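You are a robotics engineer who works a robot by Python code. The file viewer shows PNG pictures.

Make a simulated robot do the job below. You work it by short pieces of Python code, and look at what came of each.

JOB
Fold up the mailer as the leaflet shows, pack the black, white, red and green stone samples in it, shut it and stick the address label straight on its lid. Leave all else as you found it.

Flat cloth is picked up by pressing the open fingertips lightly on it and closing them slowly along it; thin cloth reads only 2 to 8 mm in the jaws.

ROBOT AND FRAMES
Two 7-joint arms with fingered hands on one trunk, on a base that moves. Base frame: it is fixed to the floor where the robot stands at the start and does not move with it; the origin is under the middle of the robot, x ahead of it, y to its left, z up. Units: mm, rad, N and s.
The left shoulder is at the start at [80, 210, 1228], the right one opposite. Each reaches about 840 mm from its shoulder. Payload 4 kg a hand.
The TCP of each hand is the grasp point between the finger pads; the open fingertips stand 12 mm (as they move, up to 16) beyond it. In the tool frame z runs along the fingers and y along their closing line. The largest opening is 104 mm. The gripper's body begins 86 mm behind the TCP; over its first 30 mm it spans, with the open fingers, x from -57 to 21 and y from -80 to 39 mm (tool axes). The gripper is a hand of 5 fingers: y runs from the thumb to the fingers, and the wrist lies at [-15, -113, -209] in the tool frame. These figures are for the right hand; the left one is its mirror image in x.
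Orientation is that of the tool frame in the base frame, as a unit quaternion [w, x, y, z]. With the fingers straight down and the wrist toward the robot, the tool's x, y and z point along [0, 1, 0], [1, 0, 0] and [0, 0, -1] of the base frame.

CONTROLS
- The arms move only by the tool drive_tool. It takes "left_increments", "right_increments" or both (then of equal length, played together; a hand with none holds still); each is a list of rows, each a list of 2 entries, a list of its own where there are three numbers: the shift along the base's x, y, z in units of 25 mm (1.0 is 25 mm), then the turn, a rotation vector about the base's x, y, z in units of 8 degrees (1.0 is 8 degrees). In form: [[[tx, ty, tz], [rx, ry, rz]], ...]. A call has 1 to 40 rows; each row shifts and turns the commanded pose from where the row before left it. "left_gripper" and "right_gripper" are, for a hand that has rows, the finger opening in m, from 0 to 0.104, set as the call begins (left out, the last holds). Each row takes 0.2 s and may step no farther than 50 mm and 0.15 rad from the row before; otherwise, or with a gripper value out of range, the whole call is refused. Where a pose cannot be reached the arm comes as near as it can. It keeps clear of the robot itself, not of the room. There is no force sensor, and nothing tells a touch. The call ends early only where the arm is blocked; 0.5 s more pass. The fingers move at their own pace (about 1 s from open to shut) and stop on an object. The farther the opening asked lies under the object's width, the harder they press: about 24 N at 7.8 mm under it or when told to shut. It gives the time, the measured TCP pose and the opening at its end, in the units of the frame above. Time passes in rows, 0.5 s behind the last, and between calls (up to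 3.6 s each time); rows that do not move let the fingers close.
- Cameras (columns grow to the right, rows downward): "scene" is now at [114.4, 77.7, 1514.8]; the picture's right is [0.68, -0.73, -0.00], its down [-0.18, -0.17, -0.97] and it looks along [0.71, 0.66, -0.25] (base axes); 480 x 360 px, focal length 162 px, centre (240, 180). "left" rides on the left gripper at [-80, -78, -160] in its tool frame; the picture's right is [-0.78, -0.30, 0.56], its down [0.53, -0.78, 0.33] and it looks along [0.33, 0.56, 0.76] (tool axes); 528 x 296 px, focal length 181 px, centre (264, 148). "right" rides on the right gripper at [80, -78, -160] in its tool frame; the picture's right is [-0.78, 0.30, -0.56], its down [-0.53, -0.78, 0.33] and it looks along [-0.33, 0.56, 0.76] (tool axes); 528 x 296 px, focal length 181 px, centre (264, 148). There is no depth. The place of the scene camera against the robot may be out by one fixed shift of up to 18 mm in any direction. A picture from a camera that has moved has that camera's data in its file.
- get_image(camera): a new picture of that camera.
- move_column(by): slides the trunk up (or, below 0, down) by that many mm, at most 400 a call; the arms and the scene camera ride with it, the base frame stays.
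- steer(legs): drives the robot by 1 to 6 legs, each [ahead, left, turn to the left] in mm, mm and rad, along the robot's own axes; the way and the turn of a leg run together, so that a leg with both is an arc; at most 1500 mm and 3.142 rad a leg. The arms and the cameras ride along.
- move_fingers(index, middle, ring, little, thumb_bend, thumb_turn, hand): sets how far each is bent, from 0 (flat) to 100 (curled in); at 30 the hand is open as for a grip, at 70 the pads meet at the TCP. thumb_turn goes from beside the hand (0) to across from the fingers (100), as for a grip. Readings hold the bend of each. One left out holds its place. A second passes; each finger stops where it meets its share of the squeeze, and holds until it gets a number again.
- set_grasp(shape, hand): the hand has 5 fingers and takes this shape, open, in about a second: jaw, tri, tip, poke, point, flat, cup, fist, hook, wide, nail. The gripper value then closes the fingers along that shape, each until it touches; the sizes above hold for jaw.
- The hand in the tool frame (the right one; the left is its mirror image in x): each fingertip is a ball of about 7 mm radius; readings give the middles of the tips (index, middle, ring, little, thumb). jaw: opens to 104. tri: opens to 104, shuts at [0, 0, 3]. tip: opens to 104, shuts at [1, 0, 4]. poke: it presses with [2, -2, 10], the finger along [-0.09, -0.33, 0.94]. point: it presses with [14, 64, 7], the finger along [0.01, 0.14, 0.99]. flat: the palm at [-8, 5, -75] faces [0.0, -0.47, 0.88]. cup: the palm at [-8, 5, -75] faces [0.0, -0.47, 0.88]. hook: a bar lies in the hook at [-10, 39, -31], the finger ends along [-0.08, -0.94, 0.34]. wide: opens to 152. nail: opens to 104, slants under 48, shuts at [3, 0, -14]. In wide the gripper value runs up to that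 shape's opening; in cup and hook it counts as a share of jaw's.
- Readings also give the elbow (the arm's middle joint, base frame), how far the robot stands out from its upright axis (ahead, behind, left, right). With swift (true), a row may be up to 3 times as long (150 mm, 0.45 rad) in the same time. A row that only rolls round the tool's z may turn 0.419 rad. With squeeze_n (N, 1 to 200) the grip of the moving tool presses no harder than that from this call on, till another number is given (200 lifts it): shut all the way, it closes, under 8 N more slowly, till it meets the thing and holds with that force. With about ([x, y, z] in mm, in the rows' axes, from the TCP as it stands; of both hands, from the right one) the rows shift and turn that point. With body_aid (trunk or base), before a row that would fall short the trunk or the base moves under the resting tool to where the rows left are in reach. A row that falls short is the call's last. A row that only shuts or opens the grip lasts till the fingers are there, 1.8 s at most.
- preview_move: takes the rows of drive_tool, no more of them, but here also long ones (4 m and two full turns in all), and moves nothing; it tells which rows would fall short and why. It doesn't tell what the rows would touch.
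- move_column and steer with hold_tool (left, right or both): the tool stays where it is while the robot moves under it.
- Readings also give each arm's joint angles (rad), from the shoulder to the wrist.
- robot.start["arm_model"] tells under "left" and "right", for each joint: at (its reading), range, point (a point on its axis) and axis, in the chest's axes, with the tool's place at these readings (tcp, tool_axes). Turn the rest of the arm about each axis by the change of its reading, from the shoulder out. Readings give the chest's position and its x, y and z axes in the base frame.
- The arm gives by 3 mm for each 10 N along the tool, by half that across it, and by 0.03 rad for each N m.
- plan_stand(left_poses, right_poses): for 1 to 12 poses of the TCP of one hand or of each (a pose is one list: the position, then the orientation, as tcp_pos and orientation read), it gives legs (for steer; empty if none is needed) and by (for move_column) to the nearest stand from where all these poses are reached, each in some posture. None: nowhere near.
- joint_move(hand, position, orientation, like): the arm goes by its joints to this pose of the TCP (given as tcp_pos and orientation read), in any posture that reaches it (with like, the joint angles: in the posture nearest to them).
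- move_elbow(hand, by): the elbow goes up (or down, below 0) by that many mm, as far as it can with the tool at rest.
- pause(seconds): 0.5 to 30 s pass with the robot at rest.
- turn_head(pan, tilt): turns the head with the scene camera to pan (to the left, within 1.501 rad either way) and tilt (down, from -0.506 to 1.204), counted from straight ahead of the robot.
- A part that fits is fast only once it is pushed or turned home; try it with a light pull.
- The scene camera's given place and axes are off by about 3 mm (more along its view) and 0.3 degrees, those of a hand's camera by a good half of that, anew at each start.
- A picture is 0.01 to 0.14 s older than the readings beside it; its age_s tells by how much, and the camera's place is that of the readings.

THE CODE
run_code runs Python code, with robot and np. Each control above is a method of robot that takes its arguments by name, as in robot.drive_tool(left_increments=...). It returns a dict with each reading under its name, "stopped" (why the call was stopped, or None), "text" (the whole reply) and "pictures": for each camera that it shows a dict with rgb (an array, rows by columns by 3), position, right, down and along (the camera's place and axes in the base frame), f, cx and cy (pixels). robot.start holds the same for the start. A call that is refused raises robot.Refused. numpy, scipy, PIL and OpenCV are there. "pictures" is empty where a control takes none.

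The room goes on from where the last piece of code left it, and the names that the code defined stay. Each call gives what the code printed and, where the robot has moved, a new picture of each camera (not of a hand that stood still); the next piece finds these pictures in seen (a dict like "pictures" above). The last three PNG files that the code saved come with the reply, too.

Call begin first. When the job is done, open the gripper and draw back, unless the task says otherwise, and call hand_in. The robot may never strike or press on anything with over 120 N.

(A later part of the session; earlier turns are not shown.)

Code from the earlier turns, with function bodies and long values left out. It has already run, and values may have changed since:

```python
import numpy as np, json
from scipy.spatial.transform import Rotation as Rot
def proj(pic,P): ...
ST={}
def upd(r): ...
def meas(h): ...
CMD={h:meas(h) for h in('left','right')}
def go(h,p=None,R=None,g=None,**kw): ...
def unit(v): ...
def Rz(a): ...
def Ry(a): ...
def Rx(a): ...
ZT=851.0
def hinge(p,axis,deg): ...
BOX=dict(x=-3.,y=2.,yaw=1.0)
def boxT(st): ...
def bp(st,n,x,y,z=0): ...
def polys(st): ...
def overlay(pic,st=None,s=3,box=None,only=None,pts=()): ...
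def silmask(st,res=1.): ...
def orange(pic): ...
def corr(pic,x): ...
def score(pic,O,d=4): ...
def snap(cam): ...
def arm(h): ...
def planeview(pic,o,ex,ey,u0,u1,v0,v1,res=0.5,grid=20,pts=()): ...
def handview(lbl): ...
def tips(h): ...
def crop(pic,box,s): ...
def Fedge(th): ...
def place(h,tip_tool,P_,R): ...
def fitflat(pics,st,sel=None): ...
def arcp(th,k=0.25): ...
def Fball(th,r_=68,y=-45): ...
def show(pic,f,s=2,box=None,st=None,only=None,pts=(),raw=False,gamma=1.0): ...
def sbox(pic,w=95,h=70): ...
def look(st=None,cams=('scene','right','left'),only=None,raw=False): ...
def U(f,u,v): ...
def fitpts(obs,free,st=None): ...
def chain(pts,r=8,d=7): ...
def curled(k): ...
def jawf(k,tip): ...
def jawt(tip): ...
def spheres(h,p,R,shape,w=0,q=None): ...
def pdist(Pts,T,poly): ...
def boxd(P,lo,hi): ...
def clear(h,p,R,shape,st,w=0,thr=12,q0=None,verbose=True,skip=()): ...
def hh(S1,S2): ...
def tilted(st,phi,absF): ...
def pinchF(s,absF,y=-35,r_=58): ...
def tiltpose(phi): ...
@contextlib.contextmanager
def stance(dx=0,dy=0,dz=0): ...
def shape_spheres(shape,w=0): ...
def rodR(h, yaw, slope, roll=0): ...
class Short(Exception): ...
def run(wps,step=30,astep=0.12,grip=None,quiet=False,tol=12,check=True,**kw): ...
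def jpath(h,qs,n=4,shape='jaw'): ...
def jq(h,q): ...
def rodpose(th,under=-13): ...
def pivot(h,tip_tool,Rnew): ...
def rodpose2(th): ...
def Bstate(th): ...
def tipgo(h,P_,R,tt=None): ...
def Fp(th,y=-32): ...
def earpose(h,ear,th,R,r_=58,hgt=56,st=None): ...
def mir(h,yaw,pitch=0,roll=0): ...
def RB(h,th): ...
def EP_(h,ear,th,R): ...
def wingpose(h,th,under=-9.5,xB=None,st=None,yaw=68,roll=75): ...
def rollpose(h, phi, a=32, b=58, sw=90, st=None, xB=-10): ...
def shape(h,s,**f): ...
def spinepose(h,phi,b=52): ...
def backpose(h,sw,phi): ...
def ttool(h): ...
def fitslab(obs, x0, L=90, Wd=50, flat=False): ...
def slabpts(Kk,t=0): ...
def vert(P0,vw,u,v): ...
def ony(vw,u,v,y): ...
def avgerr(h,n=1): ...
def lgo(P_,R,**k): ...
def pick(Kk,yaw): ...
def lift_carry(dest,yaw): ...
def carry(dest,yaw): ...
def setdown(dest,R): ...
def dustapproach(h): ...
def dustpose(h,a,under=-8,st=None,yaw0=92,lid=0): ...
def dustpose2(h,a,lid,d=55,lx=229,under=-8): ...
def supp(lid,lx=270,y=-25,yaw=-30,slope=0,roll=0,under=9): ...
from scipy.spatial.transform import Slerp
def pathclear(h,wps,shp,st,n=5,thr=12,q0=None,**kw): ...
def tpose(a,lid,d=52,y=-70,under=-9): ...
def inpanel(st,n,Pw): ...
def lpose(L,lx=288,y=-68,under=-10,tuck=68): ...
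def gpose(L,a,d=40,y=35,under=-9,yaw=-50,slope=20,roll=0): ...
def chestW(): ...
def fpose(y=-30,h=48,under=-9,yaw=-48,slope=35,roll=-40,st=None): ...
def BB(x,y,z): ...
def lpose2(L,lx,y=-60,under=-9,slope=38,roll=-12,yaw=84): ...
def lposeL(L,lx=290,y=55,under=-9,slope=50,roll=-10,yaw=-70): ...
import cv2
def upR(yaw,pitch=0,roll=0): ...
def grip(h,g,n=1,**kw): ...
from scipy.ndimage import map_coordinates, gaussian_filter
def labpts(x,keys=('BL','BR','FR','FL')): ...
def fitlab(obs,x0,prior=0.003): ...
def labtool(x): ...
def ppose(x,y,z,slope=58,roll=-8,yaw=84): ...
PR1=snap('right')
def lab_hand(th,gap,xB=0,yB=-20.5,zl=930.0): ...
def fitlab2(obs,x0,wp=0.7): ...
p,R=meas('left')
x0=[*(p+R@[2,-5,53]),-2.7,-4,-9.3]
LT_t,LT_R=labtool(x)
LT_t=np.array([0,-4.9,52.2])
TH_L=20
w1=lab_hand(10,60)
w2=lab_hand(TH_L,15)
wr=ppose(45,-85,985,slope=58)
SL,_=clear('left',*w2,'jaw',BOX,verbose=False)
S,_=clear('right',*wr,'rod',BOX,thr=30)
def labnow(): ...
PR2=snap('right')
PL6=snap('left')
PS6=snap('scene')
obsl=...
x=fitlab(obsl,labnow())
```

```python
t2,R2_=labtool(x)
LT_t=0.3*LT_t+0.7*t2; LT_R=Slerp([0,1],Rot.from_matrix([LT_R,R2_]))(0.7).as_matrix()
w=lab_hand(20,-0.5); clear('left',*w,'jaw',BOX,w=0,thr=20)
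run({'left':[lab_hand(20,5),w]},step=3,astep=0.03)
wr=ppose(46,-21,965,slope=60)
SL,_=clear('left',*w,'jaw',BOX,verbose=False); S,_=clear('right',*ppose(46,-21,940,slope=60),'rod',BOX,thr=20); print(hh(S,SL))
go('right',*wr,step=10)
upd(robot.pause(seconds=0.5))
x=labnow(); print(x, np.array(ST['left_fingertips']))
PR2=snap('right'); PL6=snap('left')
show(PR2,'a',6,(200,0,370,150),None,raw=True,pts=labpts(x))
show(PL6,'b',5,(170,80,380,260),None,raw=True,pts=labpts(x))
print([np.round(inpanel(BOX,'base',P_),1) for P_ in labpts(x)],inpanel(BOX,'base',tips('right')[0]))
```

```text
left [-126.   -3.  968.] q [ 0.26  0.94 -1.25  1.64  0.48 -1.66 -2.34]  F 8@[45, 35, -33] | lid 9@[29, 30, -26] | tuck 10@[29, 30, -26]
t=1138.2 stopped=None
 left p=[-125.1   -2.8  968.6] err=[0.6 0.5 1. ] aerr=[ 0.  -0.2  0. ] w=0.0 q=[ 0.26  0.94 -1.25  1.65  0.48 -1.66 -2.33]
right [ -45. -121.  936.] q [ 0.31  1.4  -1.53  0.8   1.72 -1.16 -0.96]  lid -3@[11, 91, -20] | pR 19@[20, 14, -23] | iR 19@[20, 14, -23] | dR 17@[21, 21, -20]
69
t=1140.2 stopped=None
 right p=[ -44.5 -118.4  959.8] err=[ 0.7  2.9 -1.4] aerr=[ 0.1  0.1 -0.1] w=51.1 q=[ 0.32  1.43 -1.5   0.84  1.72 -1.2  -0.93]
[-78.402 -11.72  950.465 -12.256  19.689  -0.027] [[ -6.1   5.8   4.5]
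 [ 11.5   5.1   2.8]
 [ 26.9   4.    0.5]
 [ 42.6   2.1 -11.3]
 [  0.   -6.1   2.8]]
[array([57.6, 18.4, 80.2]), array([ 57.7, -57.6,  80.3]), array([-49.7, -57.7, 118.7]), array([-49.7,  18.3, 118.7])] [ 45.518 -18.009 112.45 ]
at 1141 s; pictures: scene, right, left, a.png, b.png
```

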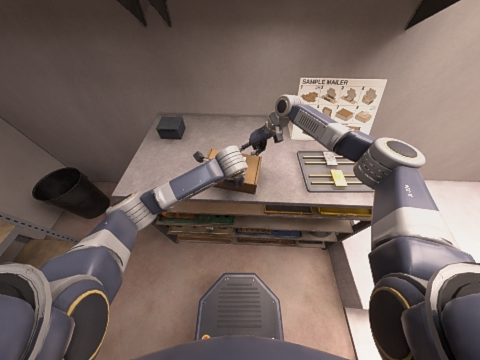

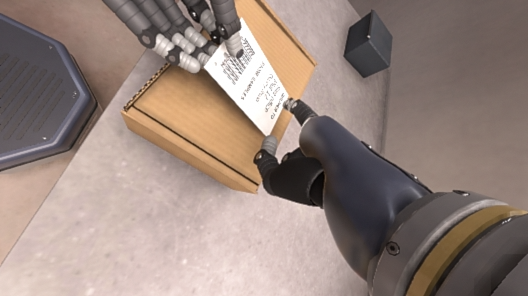

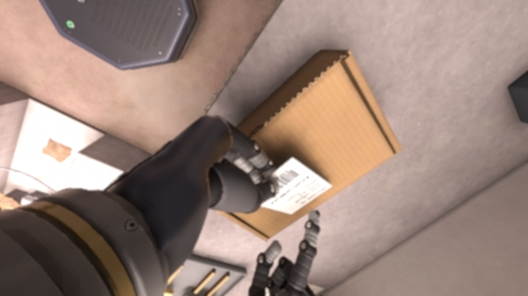

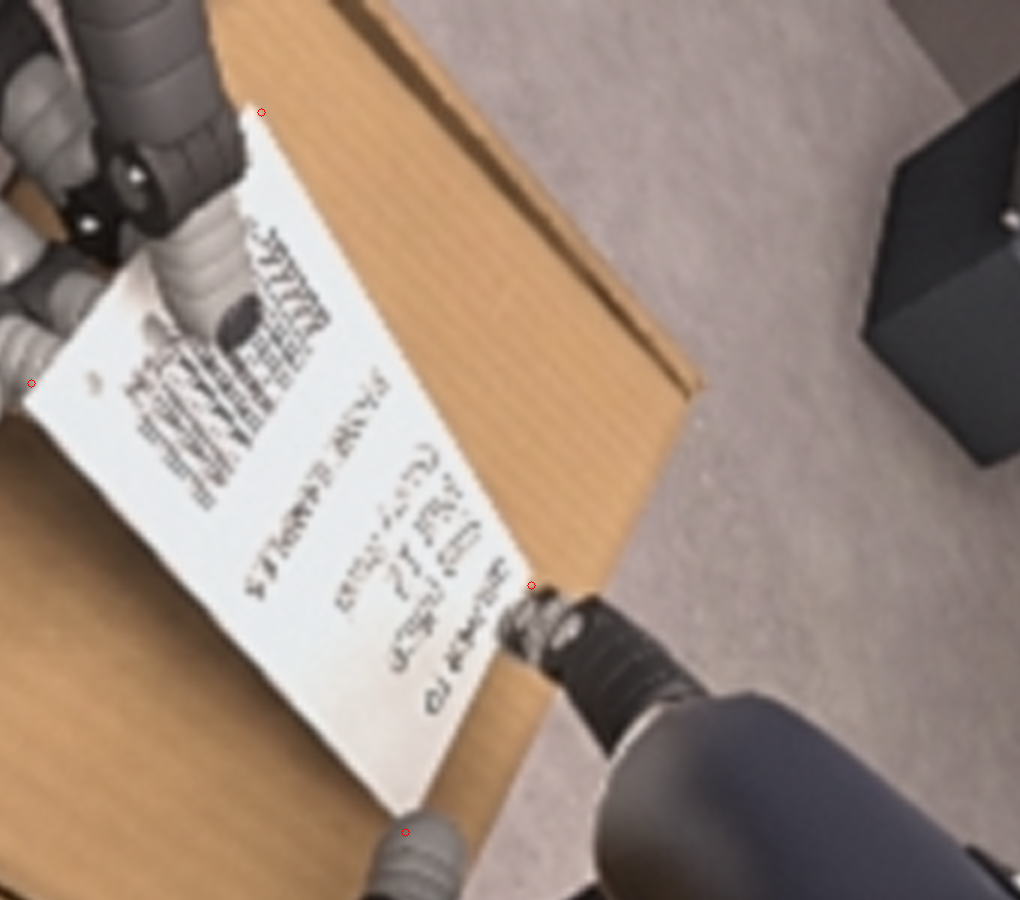

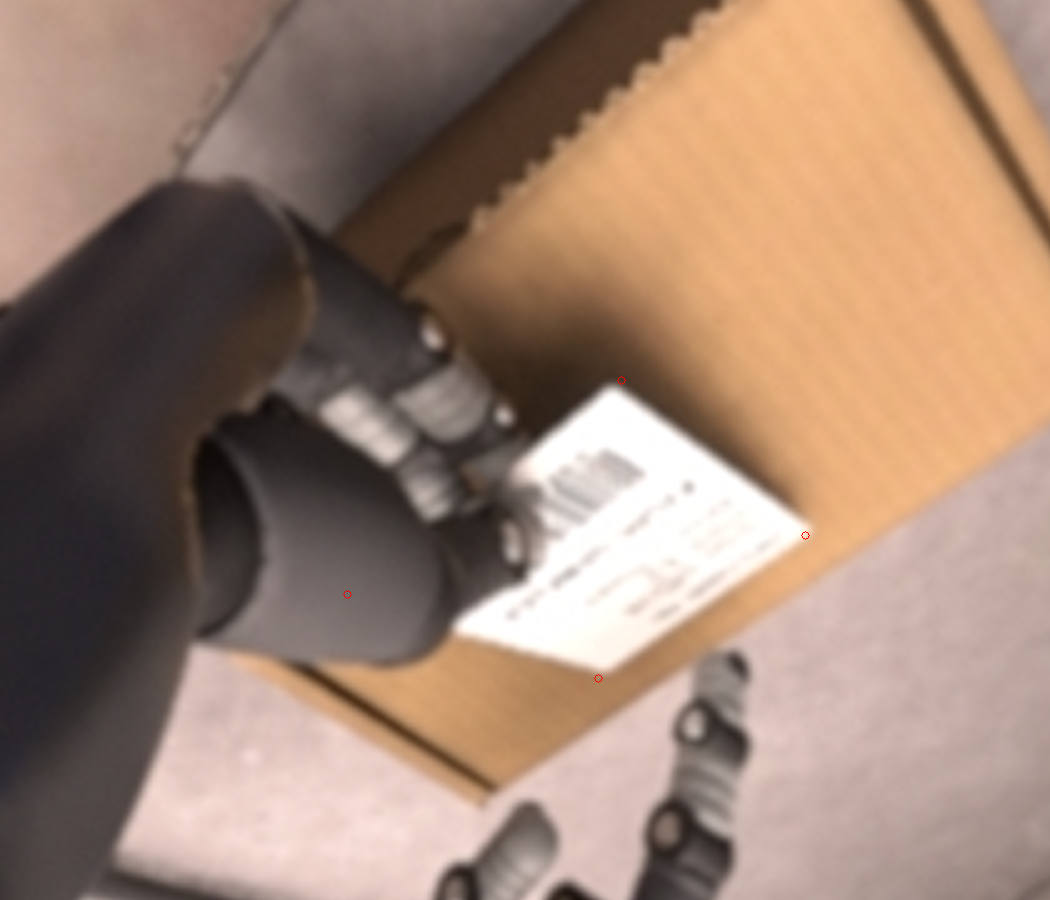

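```python
obsl=[('FL',U('a',251,100)),('FR',U('a',21,403)),('BR',U('a',405,829)),('BL',U('a',534,584)),('FL',U('b',613,382)),('BL',U('b',813,529)),('BR',U('b',607,674))]
x=fitlab(obsl,labnow()); print(np.round(x,1),labtool(x)[0])
print([np.round(inpanel(BOX,'base',P_),1) for P_ in labpts(x)])
# rectified views
def rect(pic,z,f,res=0.25,ext=(-100,100,-140,140),plane=None):
    xs=np.arange(ext[1],ext[0],-res); ys=np.arange(ext[3],ext[2],-res); X,Y=np.meshgrid(xs,ys,indexing='ij')
    T=boxT(BOX)['base']; Pw=np.stack([X,Y,np.full_like(X,z-ZT),np.ones_like(X)],-1)@T.T
    uv=projN(pic,Pw[...,:3].reshape(-1,3)).reshape(*X.shape,2)
    return cv2.remap(pic['rgb'],(uv[...,0]-0.5).astype(np.float32),(uv[...,1]-0.5).astype(np.float32),cv2.INTER_CUBIC)
```

```text
res [ 0.2  1.4  0.4 -0.6  0.3 -0.4  0.  -1.5 -0.4  0.2 -0.4  0.7 -0.8 -0.5]
[-78.9 -11.5 950.1 -10.2  19.3   2.2] [-0.334 -3.512 50.545]
[array([56.3, 20.4, 81.6]), array([ 58.1, -55.5,  78.8]), array([-49.4, -59.4, 116.5]), array([-51.2,  16.6, 119.3])]
at 1141 s; pictures: none, as the robot has not moved
```

```python
LT_t,LT_R=labtool(x)
run({'left':[(CMD['left'][0]+[0,0,4],CMD['left'][1])]},step=2,quiet=True)
run({'left':[lab_hand(20,4,yB=-20)]},step=2,astep=0.015)
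go('right',*ppose(40,-32,975,slope=60),step=8,quiet=True)
upd(robot.pause(seconds=0.5))
x=labnow(); print(x, np.array(ST['left_fingertips']))
PR2=snap('right'); PL6=snap('left')
show(PR2,'a',6,(190,0,360,150),None,raw=True,pts=labpts(x))
show(PL6,'b',8,(240,130,360,240),None,raw=True,pts=labpts(x))
```

```text
t=1142.5 stopped=None
 left p=[-123.9   -1.3  973.8] err=[0.7 0.1 1. ] aerr=[ 0.   0.1 -0. ] w=0.0 q=[ 0.28  0.94 -1.23  1.66  0.52 -1.65 -2.37]
[-78.252 -11.825 954.339 -12.185  20.219   0.184] [[ -6.1   5.8   4.5]
 [ 11.5   5.1   2.8]
 [ 26.9   4.    0.5]
 [ 42.6   2.1 -11.3]
 [  0.   -6.1   2.8]]
at 1144 s; pictures: scene, right, left, a.png, b.png
```

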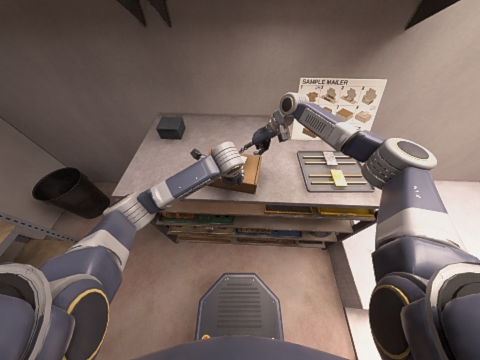

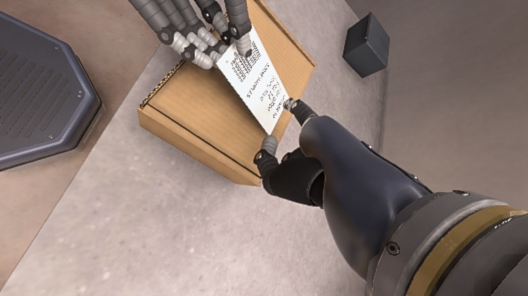

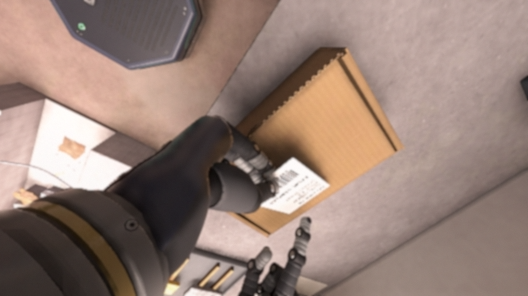

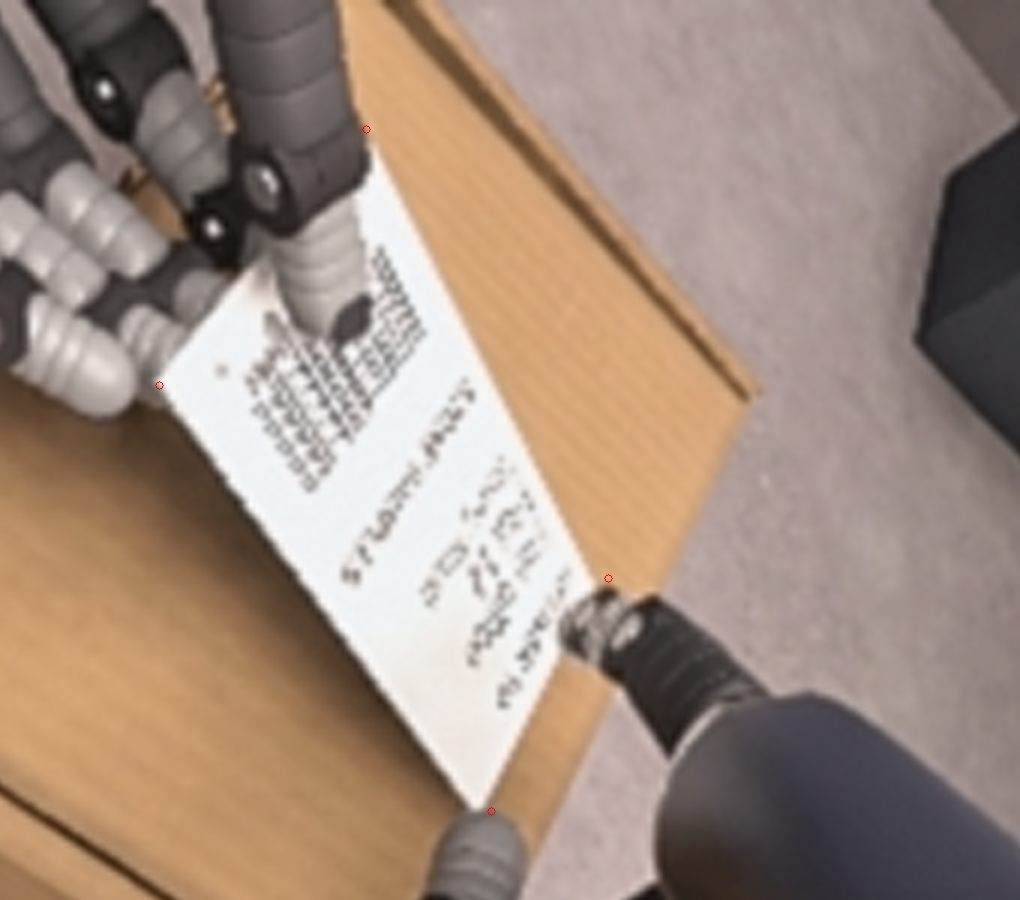

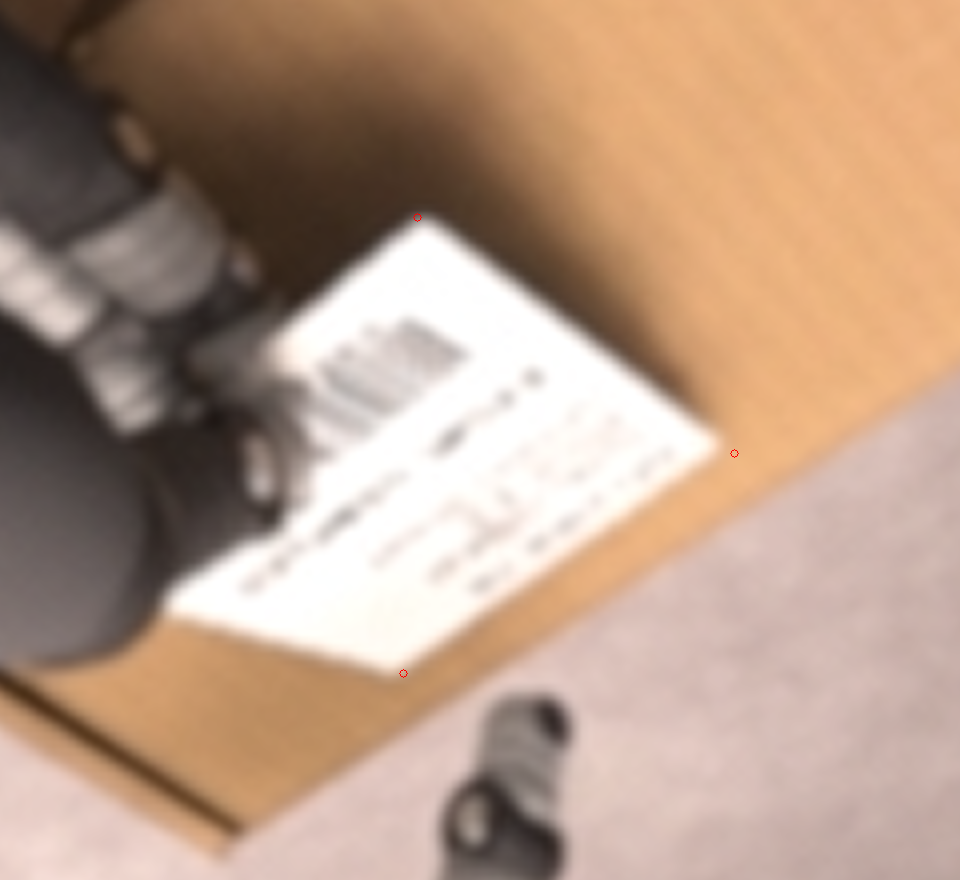

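```python
obsl=[('FR',U('a',156,377)),('BR',U('a',483,817)),('FL',U('b',421,210)),('BL',U('b',725,444)),('BR',U('b',395,679))]
x=fitlab(obsl,labnow()); print(np.round(x,1),labtool(x)[0])
print([np.round(inpanel(BOX,'base',P_),1) for P_ in labpts(x)])
def edgefit(pics,x0,n=30,band=3.0,skipf=None,it=4,flatz=None,show_=False):
    x=np.array(x0,float)
    for _ in range(it):
        E=[]
        for pic in pics:
            g=pic['rgb'].astype(float); g=g[...,2]   # blue: white label against brown
            C=labpts(x); cc=proj(pic,C.mean(0))
            for i in range(4):
                A,Bq=C[i],C[(i+1)%4]; a,b=proj(pic,A),proj(pic,Bq); d=unit(b-a); nn=np.array([d[1],-d[0]]); nn*=np.sign(nn@(a-cc))
                for t_ in np.linspace(0.06,0.94,n):
                    m=a+(b-a)*t_; ss=np.arange(-band-2,band+2.01,0.25); pts=m+ss[:,None]*nn
                    if pts.min()<1 or pts[:,0].max()>526 or pts[:,1].max()>294: continue
                    v=map_coordinates(g,[pts[:,1]-0.5,pts[:,0]-0.5],order=1); rr=map_coordinates(pic['rgb'][...,0].astype(float),[pts[:,1]-0.5,pts[:,0]-0.5],order=1)
                    hi=v[:6].max(); lo=v[-4:].mean()
                    if hi<200 or hi-lo<70 or rr[-4:].mean()<1.25*lo: continue
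                    k=np.where((v[:-1]>=(hi+lo)/2)&(v[1:]<(hi+lo)/2))[0]
                    if not len(k): continue
                    k=k[-1]; s_=ss[k]+0.25*(v[k]-(hi+lo)/2)/(v[k]-v[k+1]); E.append((pic,i,m+s_*nn))
        def f(y):
            C=labpts(y); out=[]
            for pic,i,m in E:
                a,b=proj(pic,C[i]),proj(pic,C[(i+1)%4]); d=unit(b-a); out.append(d[0]*(m-a)[1]-d[1]*(m-a)[0])
            pr=[0.02*(y-x0)] if flatz is None else [0.02*(y-x0),[3*(y[2]-flatz),3*y[4],3*y[5]]]
            return np.concatenate([out]+pr)
        s=least_squares(f,x,loss='soft_l1',f_scale=0.4); x=s.x
    print('edges',[[sum(1 for p_,i,m in E if p_ is pic and i==j) for j in range(4)] for pic in pics],'rms %.2f'%np.sqrt(np.mean(s.fun[:len(E)]**2)),np.round(x,1))
    return x
x1=edgefit([PR2,PL6],x)
upd(robot.pause(seconds=1.0)); PR3=snap('right'); PL7=snap('left'); x2=edgefit([PR3,PL7],x)
print([np.round(inpanel(BOX,'base',P_),1) for P_ in labpts(x2)])
```

```text
res [ 0.4  0.1  0.3 -0.5 -0.2 -0.2 -0.5  0.7 -0.2 -0.5]
[-78.8 -12.2 953.5 -13.4  20.6  -1.4] [ 0.242 -2.624 50.466]
[array([57.4, 16.8, 81.6]), array([ 56.6, -59.2,  83.4]), array([-50.1, -57.1, 123.5]), array([-49.3,  18.9, 121.7])]
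edges [[23, 30, 1, 28], [30, 15, 11, 30]] rms 0.57 [-78.7 -12.8 952.9 -14.1  21.   -0.9]
edges [[23, 30, 1, 29], [30, 15, 11, 30]] rms 0.56 [-78.9 -12.9 953.1 -14.4  21.   -1.9]
[array([57.9, 15.1, 80.5]), array([ 55.9, -60.9,  82.8]), array([-50.4, -56.9, 123.7]), array([-48.5,  19. , 121.3])]
at 1145 s; pictures: scene
```

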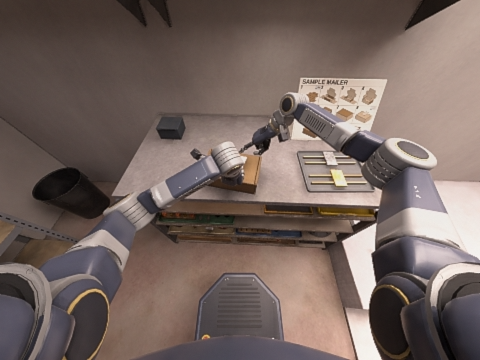

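```python
xm=(x+x1+x2)/3; t2,R2_=labtool(xm)
LT_t=0.25*LT_t+0.75*t2; LT_R=Slerp([0,1],Rot.from_matrix([LT_R,R2_]))(0.8).as_matrix()
run({'left':[lab_hand(20,4,yB=-20.3),lab_hand(20,0.3,yB=-20.3)]},step=1.5,astep=0.012)
upd(robot.pause(seconds=0.5))
PR3=snap('right'); PL7=snap('left'); x2=edgefit([PR3,PL7],labnow())
print([np.round(inpanel(BOX,'base',P_),1) for P_ in labpts(x2)])
if abs(x2[3]-BOX['yaw'])<2.5:
    run({'right':[ppose(46,-21,952,slope=60),ppose(46,-21,943,slope=60)]},step=5)
    run({'right':[ppose(46,-21,939,slope=60)]},step=1.5)
    upd(robot.pause(seconds=0.5))
    PR3=snap('right'); PL7=snap('left'); x2=edgefit([PR3,PL7],x2)
    print([np.round(inpanel(BOX,'base',P_),1) for P_ in labpts(x2)],inpanel(BOX,'base',tips('right')[0]),ttool('right')[0],avgerr('right'))
show(PR3,'a',6,(180,0,350,150),None,raw=True,pts=labpts(x2))
show(PL7,'b',8,(240,130,360,240),None,raw=True,pts=labpts(x2))
```

```text
t=1146.4 stopped=None
 left p=[-124.1   -3.   970. ] err=[ 0.7 -0.7  0.5] aerr=[-0.4  0.1 -0.1] w=0.0 q=[ 0.27  0.93 -1.24  1.65  0.49 -1.65 -2.34]
edges [[23, 30, 2, 29], [30, 14, 10, 30]] rms 0.73 [-79.1 -13.9 951.6 -13.5  19.6  -1.1]
[array([58. , 15. , 80.8]), array([ 56.9, -61. ,  82.2]), array([-50.4, -58.7, 120.5]), array([-49.3,  17.2, 119.1])]
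t=1149.0 stopped=None
 right p=[ -44.4 -121.5  939.2] err=[ 0.8 -0.1 -0. ] aerr=[ 0.  0. -0.] w=51.1 q=[ 0.32  1.41 -1.53  0.82  1.73 -1.16 -0.96]
t=1150.0 stopped=None
 right p=[ -43.4 -119.9  935.4] err=[1.9 1.5 0.2] aerr=[ 0.2 -0.2 -0.3] w=51.8 q=[ 0.32  1.4  -1.53  0.82  1.73 -1.15 -0.96]
edges [[3, 27, 1, 29], [22, 14, 10, 30]] rms 0.62 [-78.  -13.3 951.6 -12.7  21.1   0.9]
[array([58.3, 16.5, 80.6]), array([ 57.4, -59.4,  79.5]), array([-48.9, -58.7, 120.6]), array([-48. ,  17.3, 121.6])] [ 48.698 -19.886  88.384] [ 12.   94.8 -24.1] [2.572 1.714 0.895]
at 1150 s; pictures: scene, right, left, a.png, b.png
```

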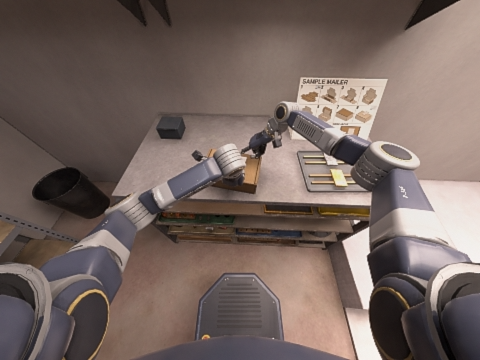

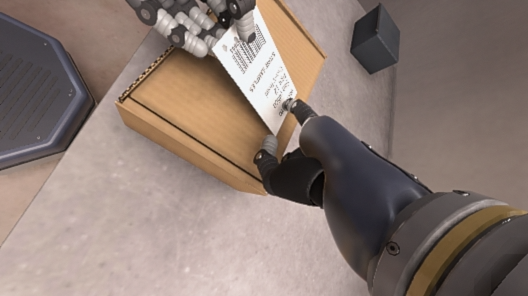

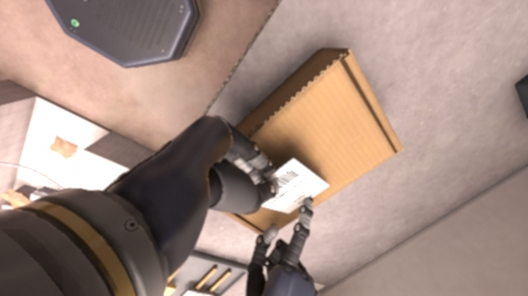

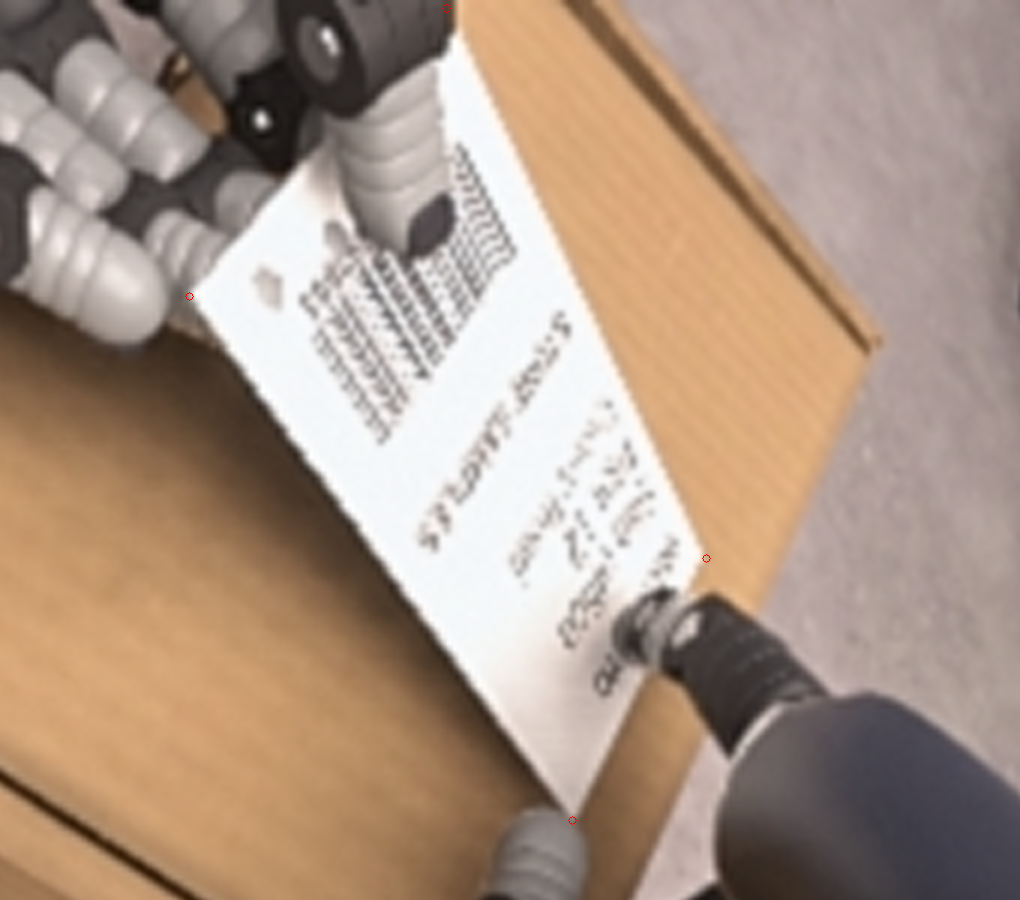

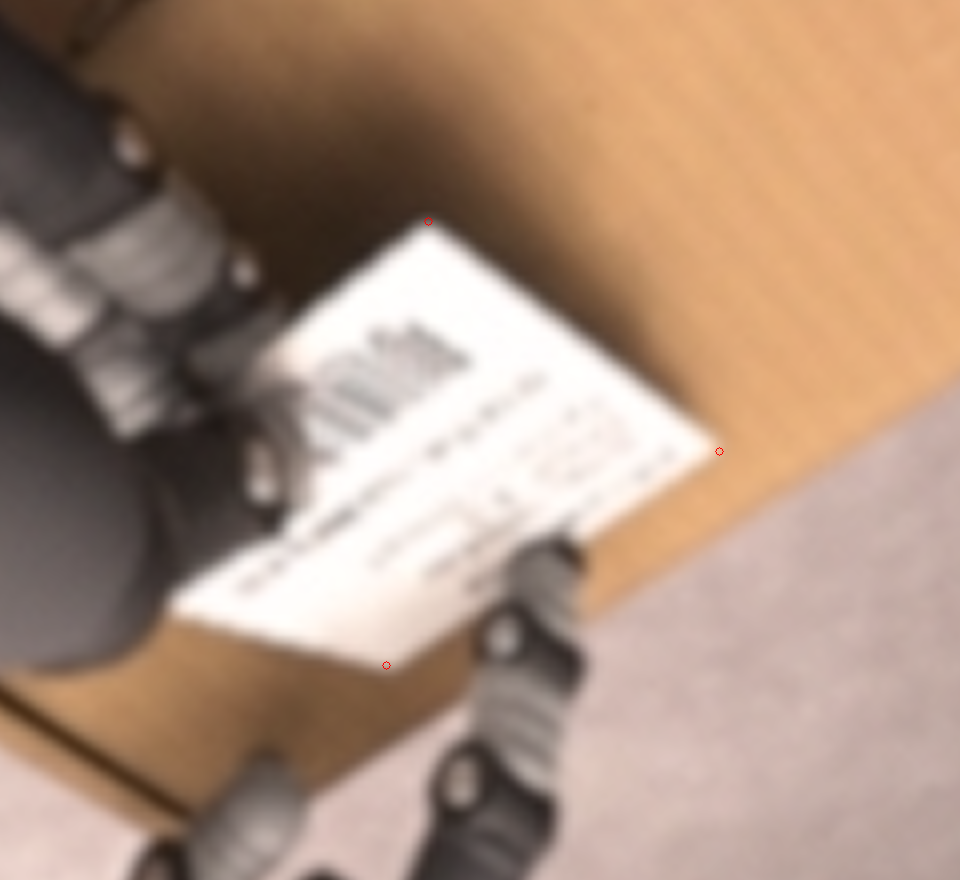

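```python
run({'right':[ppose(45.5,-21,938,slope=60)]},step=1,quiet=True)
grip('left',11,5)
print(np.array(ST['left_fingertips']))
PR4=snap('right'); show(PR4,'a',6,(150,0,330,170),None,raw=True)
pL,RL=CMD['left']; ex=Rz(BOX['yaw'])@[1,0,0]
run({'left':[(pL-ex*8,RL),(pL-ex*24,RL)],'right':[ppose(45.5,-21,937.3,slope=60),ppose(45.5,-21,936.5,slope=60)]},step=1.5)
upd(robot.pause(seconds=0.5))
PR5=snap('right'); PL8=snap('left')
show(PR5,'b',6,(150,0,330,170),None,raw=True)
show(PL8,'c',5,(210,35,410,245),None,raw=True)
```

```text
[[ -5.8  13.    3.7]
 [ 10.9  11.3   4.4]
 [ 27.5  12.4   0.5]
 [ 42.9  15.4 -12. ]
 [ -0.3 -13.    3.3]]
t=1157.6 stopped=None
 left p=[-149.3    1.8  969.5] err=[-1.1 -1.1 -0. ] aerr=[-0.4  0.2 -0.2] w=10.7 q=[ 0.3   0.9  -1.28  1.75  0.47 -1.7  -2.31]
 right p=[ -44.8 -119.5  932.7] err=[ 0.9  1.8 -0. ] aerr=[ 0.1 -0.1 -0.3] w=50.3 q=[ 0.32  1.4  -1.53  0.82  1.72 -1.15 -0.96]
at 1158 s; pictures: scene, right, left, a.png, b.png, c.png
```

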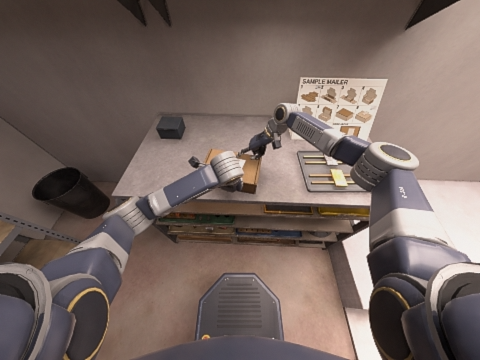

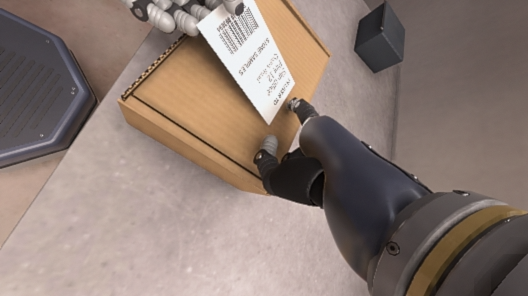

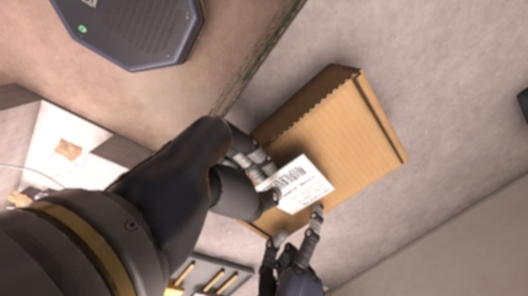

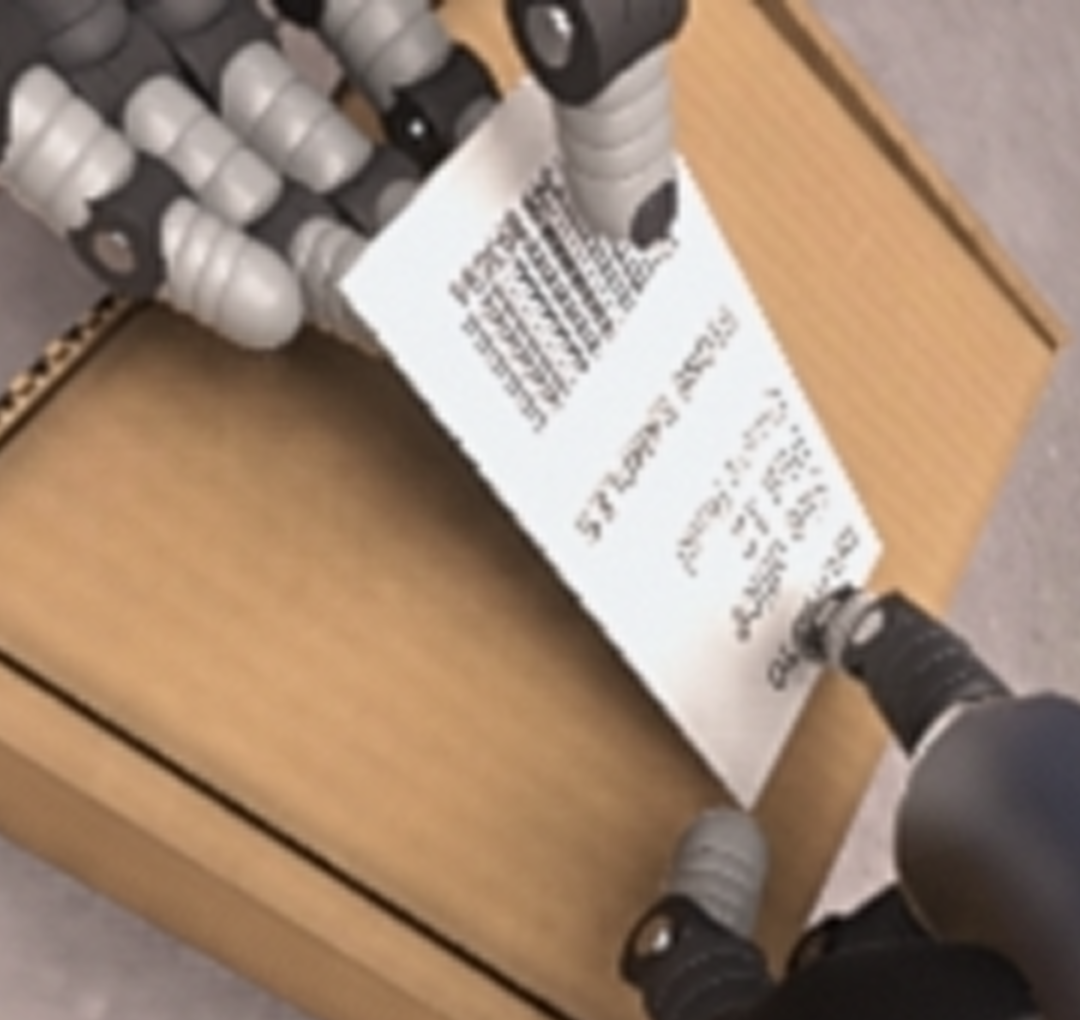

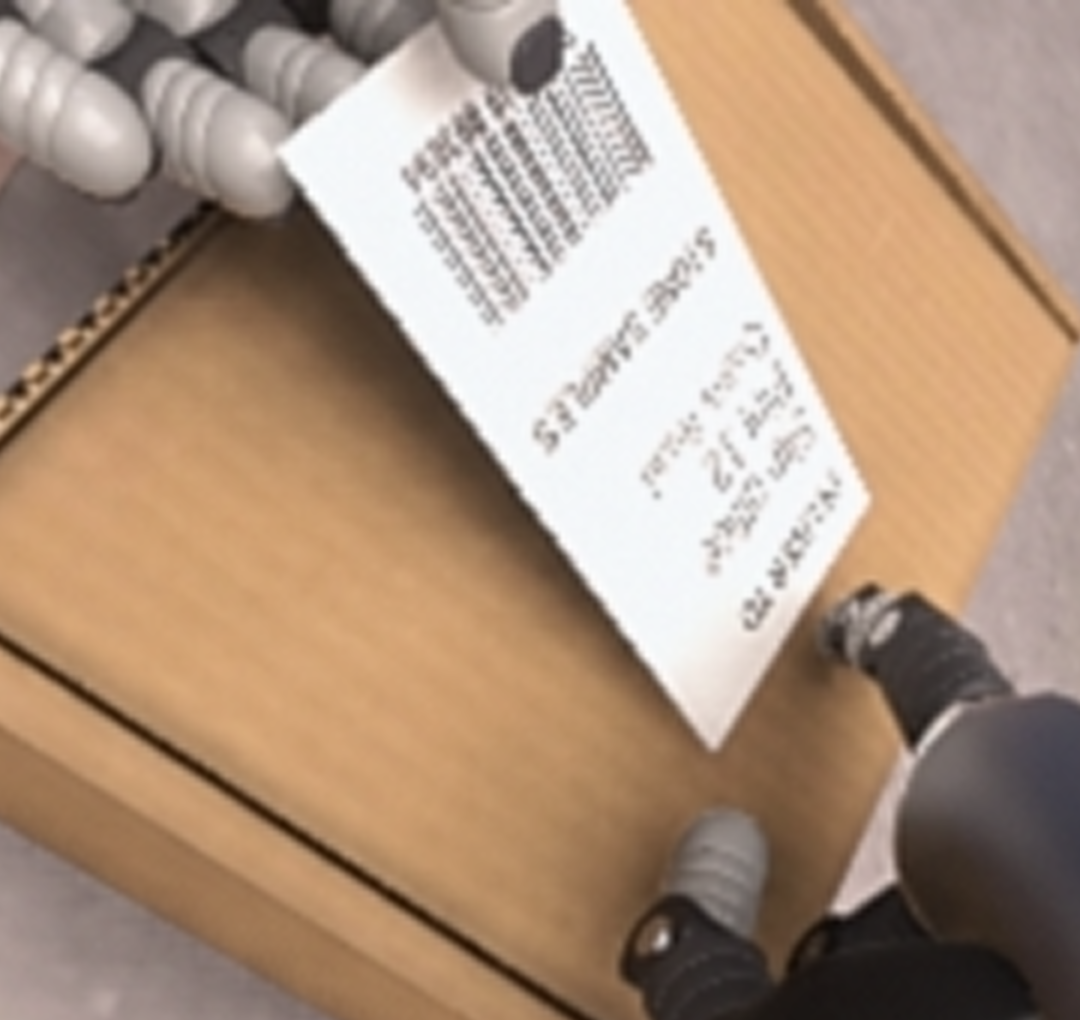

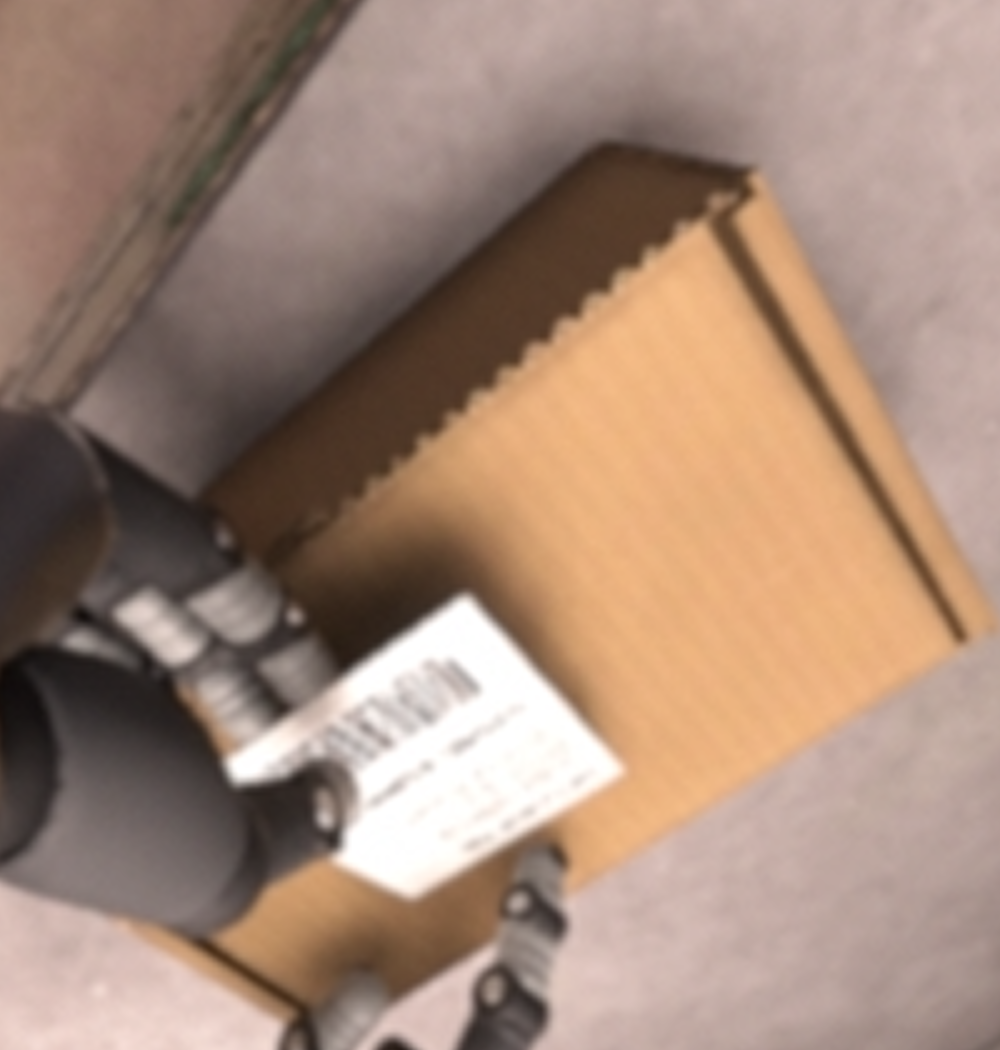

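```python
obsl=[('FR',U('b',277,151)),('BR',U('b',715,754)),('BL',U('b',872,497)),('FL',U('c',468,592)),('BL',U('c',626,771)),('BR',U('c',414,900))]
x=fitlab(obsl,x2); x=edgefit([PR5,PL8],x)
def labB(x): return [np.round(inpanel(BOX,'base',P_),1).tolist() for P_ in labpts(x)]
print(labB(x))
def inlab(x,Pw): return (Rz(x[3])@Ry(x[4])@Rx(x[5])).T@(np.array(Pw)-x[:3])
print(np.round([inlab(x,t_) for t_ in tips('left')],1)); print(inpanel(BOX,'base',tips('right')[0]),inlab(x,tips('right')[0]),avgerr('right'),ttool('right')[0])
```

```text
res [ 1.  -0.   0.3 -0.7  0.9  0.2 -1.1 -0.2 -0.3  0.3 -1.3 -0.7]
edges [[28, 30, 0, 26], [30, 9, 16, 30]] rms 0.69 [-94.3  -3.7 945.8 -16.4  16.9   1.3]
[[44.1, 18.8, 79.1], [38.2, -56.9, 77.4], [-70.6, -49.1, 110.5], [-64.7, 26.6, 112.2]]
[[-57.5  -2.5  -5.2]
 [-55.4 -19.9  -5.4]
 [-58.4 -36.7  -7. ]
 [-70.3 -52.7  -9.1]
 [-53.1 -10.3  19.5]]
[ 51.393 -16.284  86.627] [64.131  3.759 10.837] [ 1.386  1.548 -0.005] [  6.9  98.2 -27.2]
at 1158 s; pictures: none, as the robot has not moved
```

```python
run({'right':[ppose(48,-24,950,slope=60),ppose(48,-45,972,slope=60)]},step=5,quiet=True)
def carry(x,farx=57,yB=-20.5,frac=1.0,step=1.5):
    # move the left hand so that the label goes from x to the wanted place, same slope
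    Rl=Rz(x[3])@Ry(x[4])@Rx(x[5]); near=x[:3]+Rl@[-57,0,0]
    dy=(BOX['yaw']-x[3])*frac
    tgt=BB(farx-114*np.cos(np.radians(x[4])),yB,near[2]); tgt=near+(tgt-near)*frac
    p,R=CMD['left']; pn=tgt+Rz(dy)@(p-near); print('shift',np.round(tgt-near,1),'yaw',round(dy,1))
    run({'left':[(pn,Rz(dy)@R)]},step=step,astep=0.01)
def measure(x0,save=True):
    global PR5,PL8
    upd(robot.pause(seconds=0.5)); PR5=snap('right'); PL8=snap('left')
    x=edgefit([PR5,PL8],x0,band=5,it=3); x=edgefit([PR5,PL8],x,it=2); print(labB(x)); print('tips in label',np.round([inlab(x,t_) for t_ in tips('left')[:3]],1).tolist())
    if save:
        show(PR5,'a',6,(170,0,350,160),None,raw=True,pts=labpts(x)); show(PL8,'b',7,(230,120,370,245),None,raw=True,pts=labpts(x))
    return x
carry(x,frac=0.95)
x0=x.copy(); x0[:2]=BB(57-54.5-0.8,-20.2,0)[:2]; x0[3]=BOX['yaw']-0.3
x=measure(x0)
```

```text
shift [ 12.6 -11.7   0. ] yaw 3.9
t=1163.3 stopped=None
 left p=[-135.7   -9.8  970.8] err=[-0.7 -0.9  1.3] aerr=[-0.1  0.  -0.3] w=10.7 q=[ 0.21  0.93 -1.24  1.66  0.46 -1.71 -2.24]
edges [[20, 27, 2, 27], [30, 7, 16, 30]] rms 0.54 [-87.1  -9.9 946.6 -11.2  18.5   1.1]
edges [[30, 27, 3, 28], [30, 7, 14, 30]] rms 0.51 [-87.4  -9.8 946.8 -11.3  18.4   1.1]
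[[48.4, 19.2, 78.5], [49.2, -56.8, 77.1], [-58.9, -58.6, 113.1], [-59.7, 17.4, 114.5]]
tips in label [[-50.8, -1.6, -4.0], [-49.0, -19.0, -4.5], [-52.3, -35.7, -6.5]]
at 1164 s; pictures: scene, right, left, a.png, b.png
```

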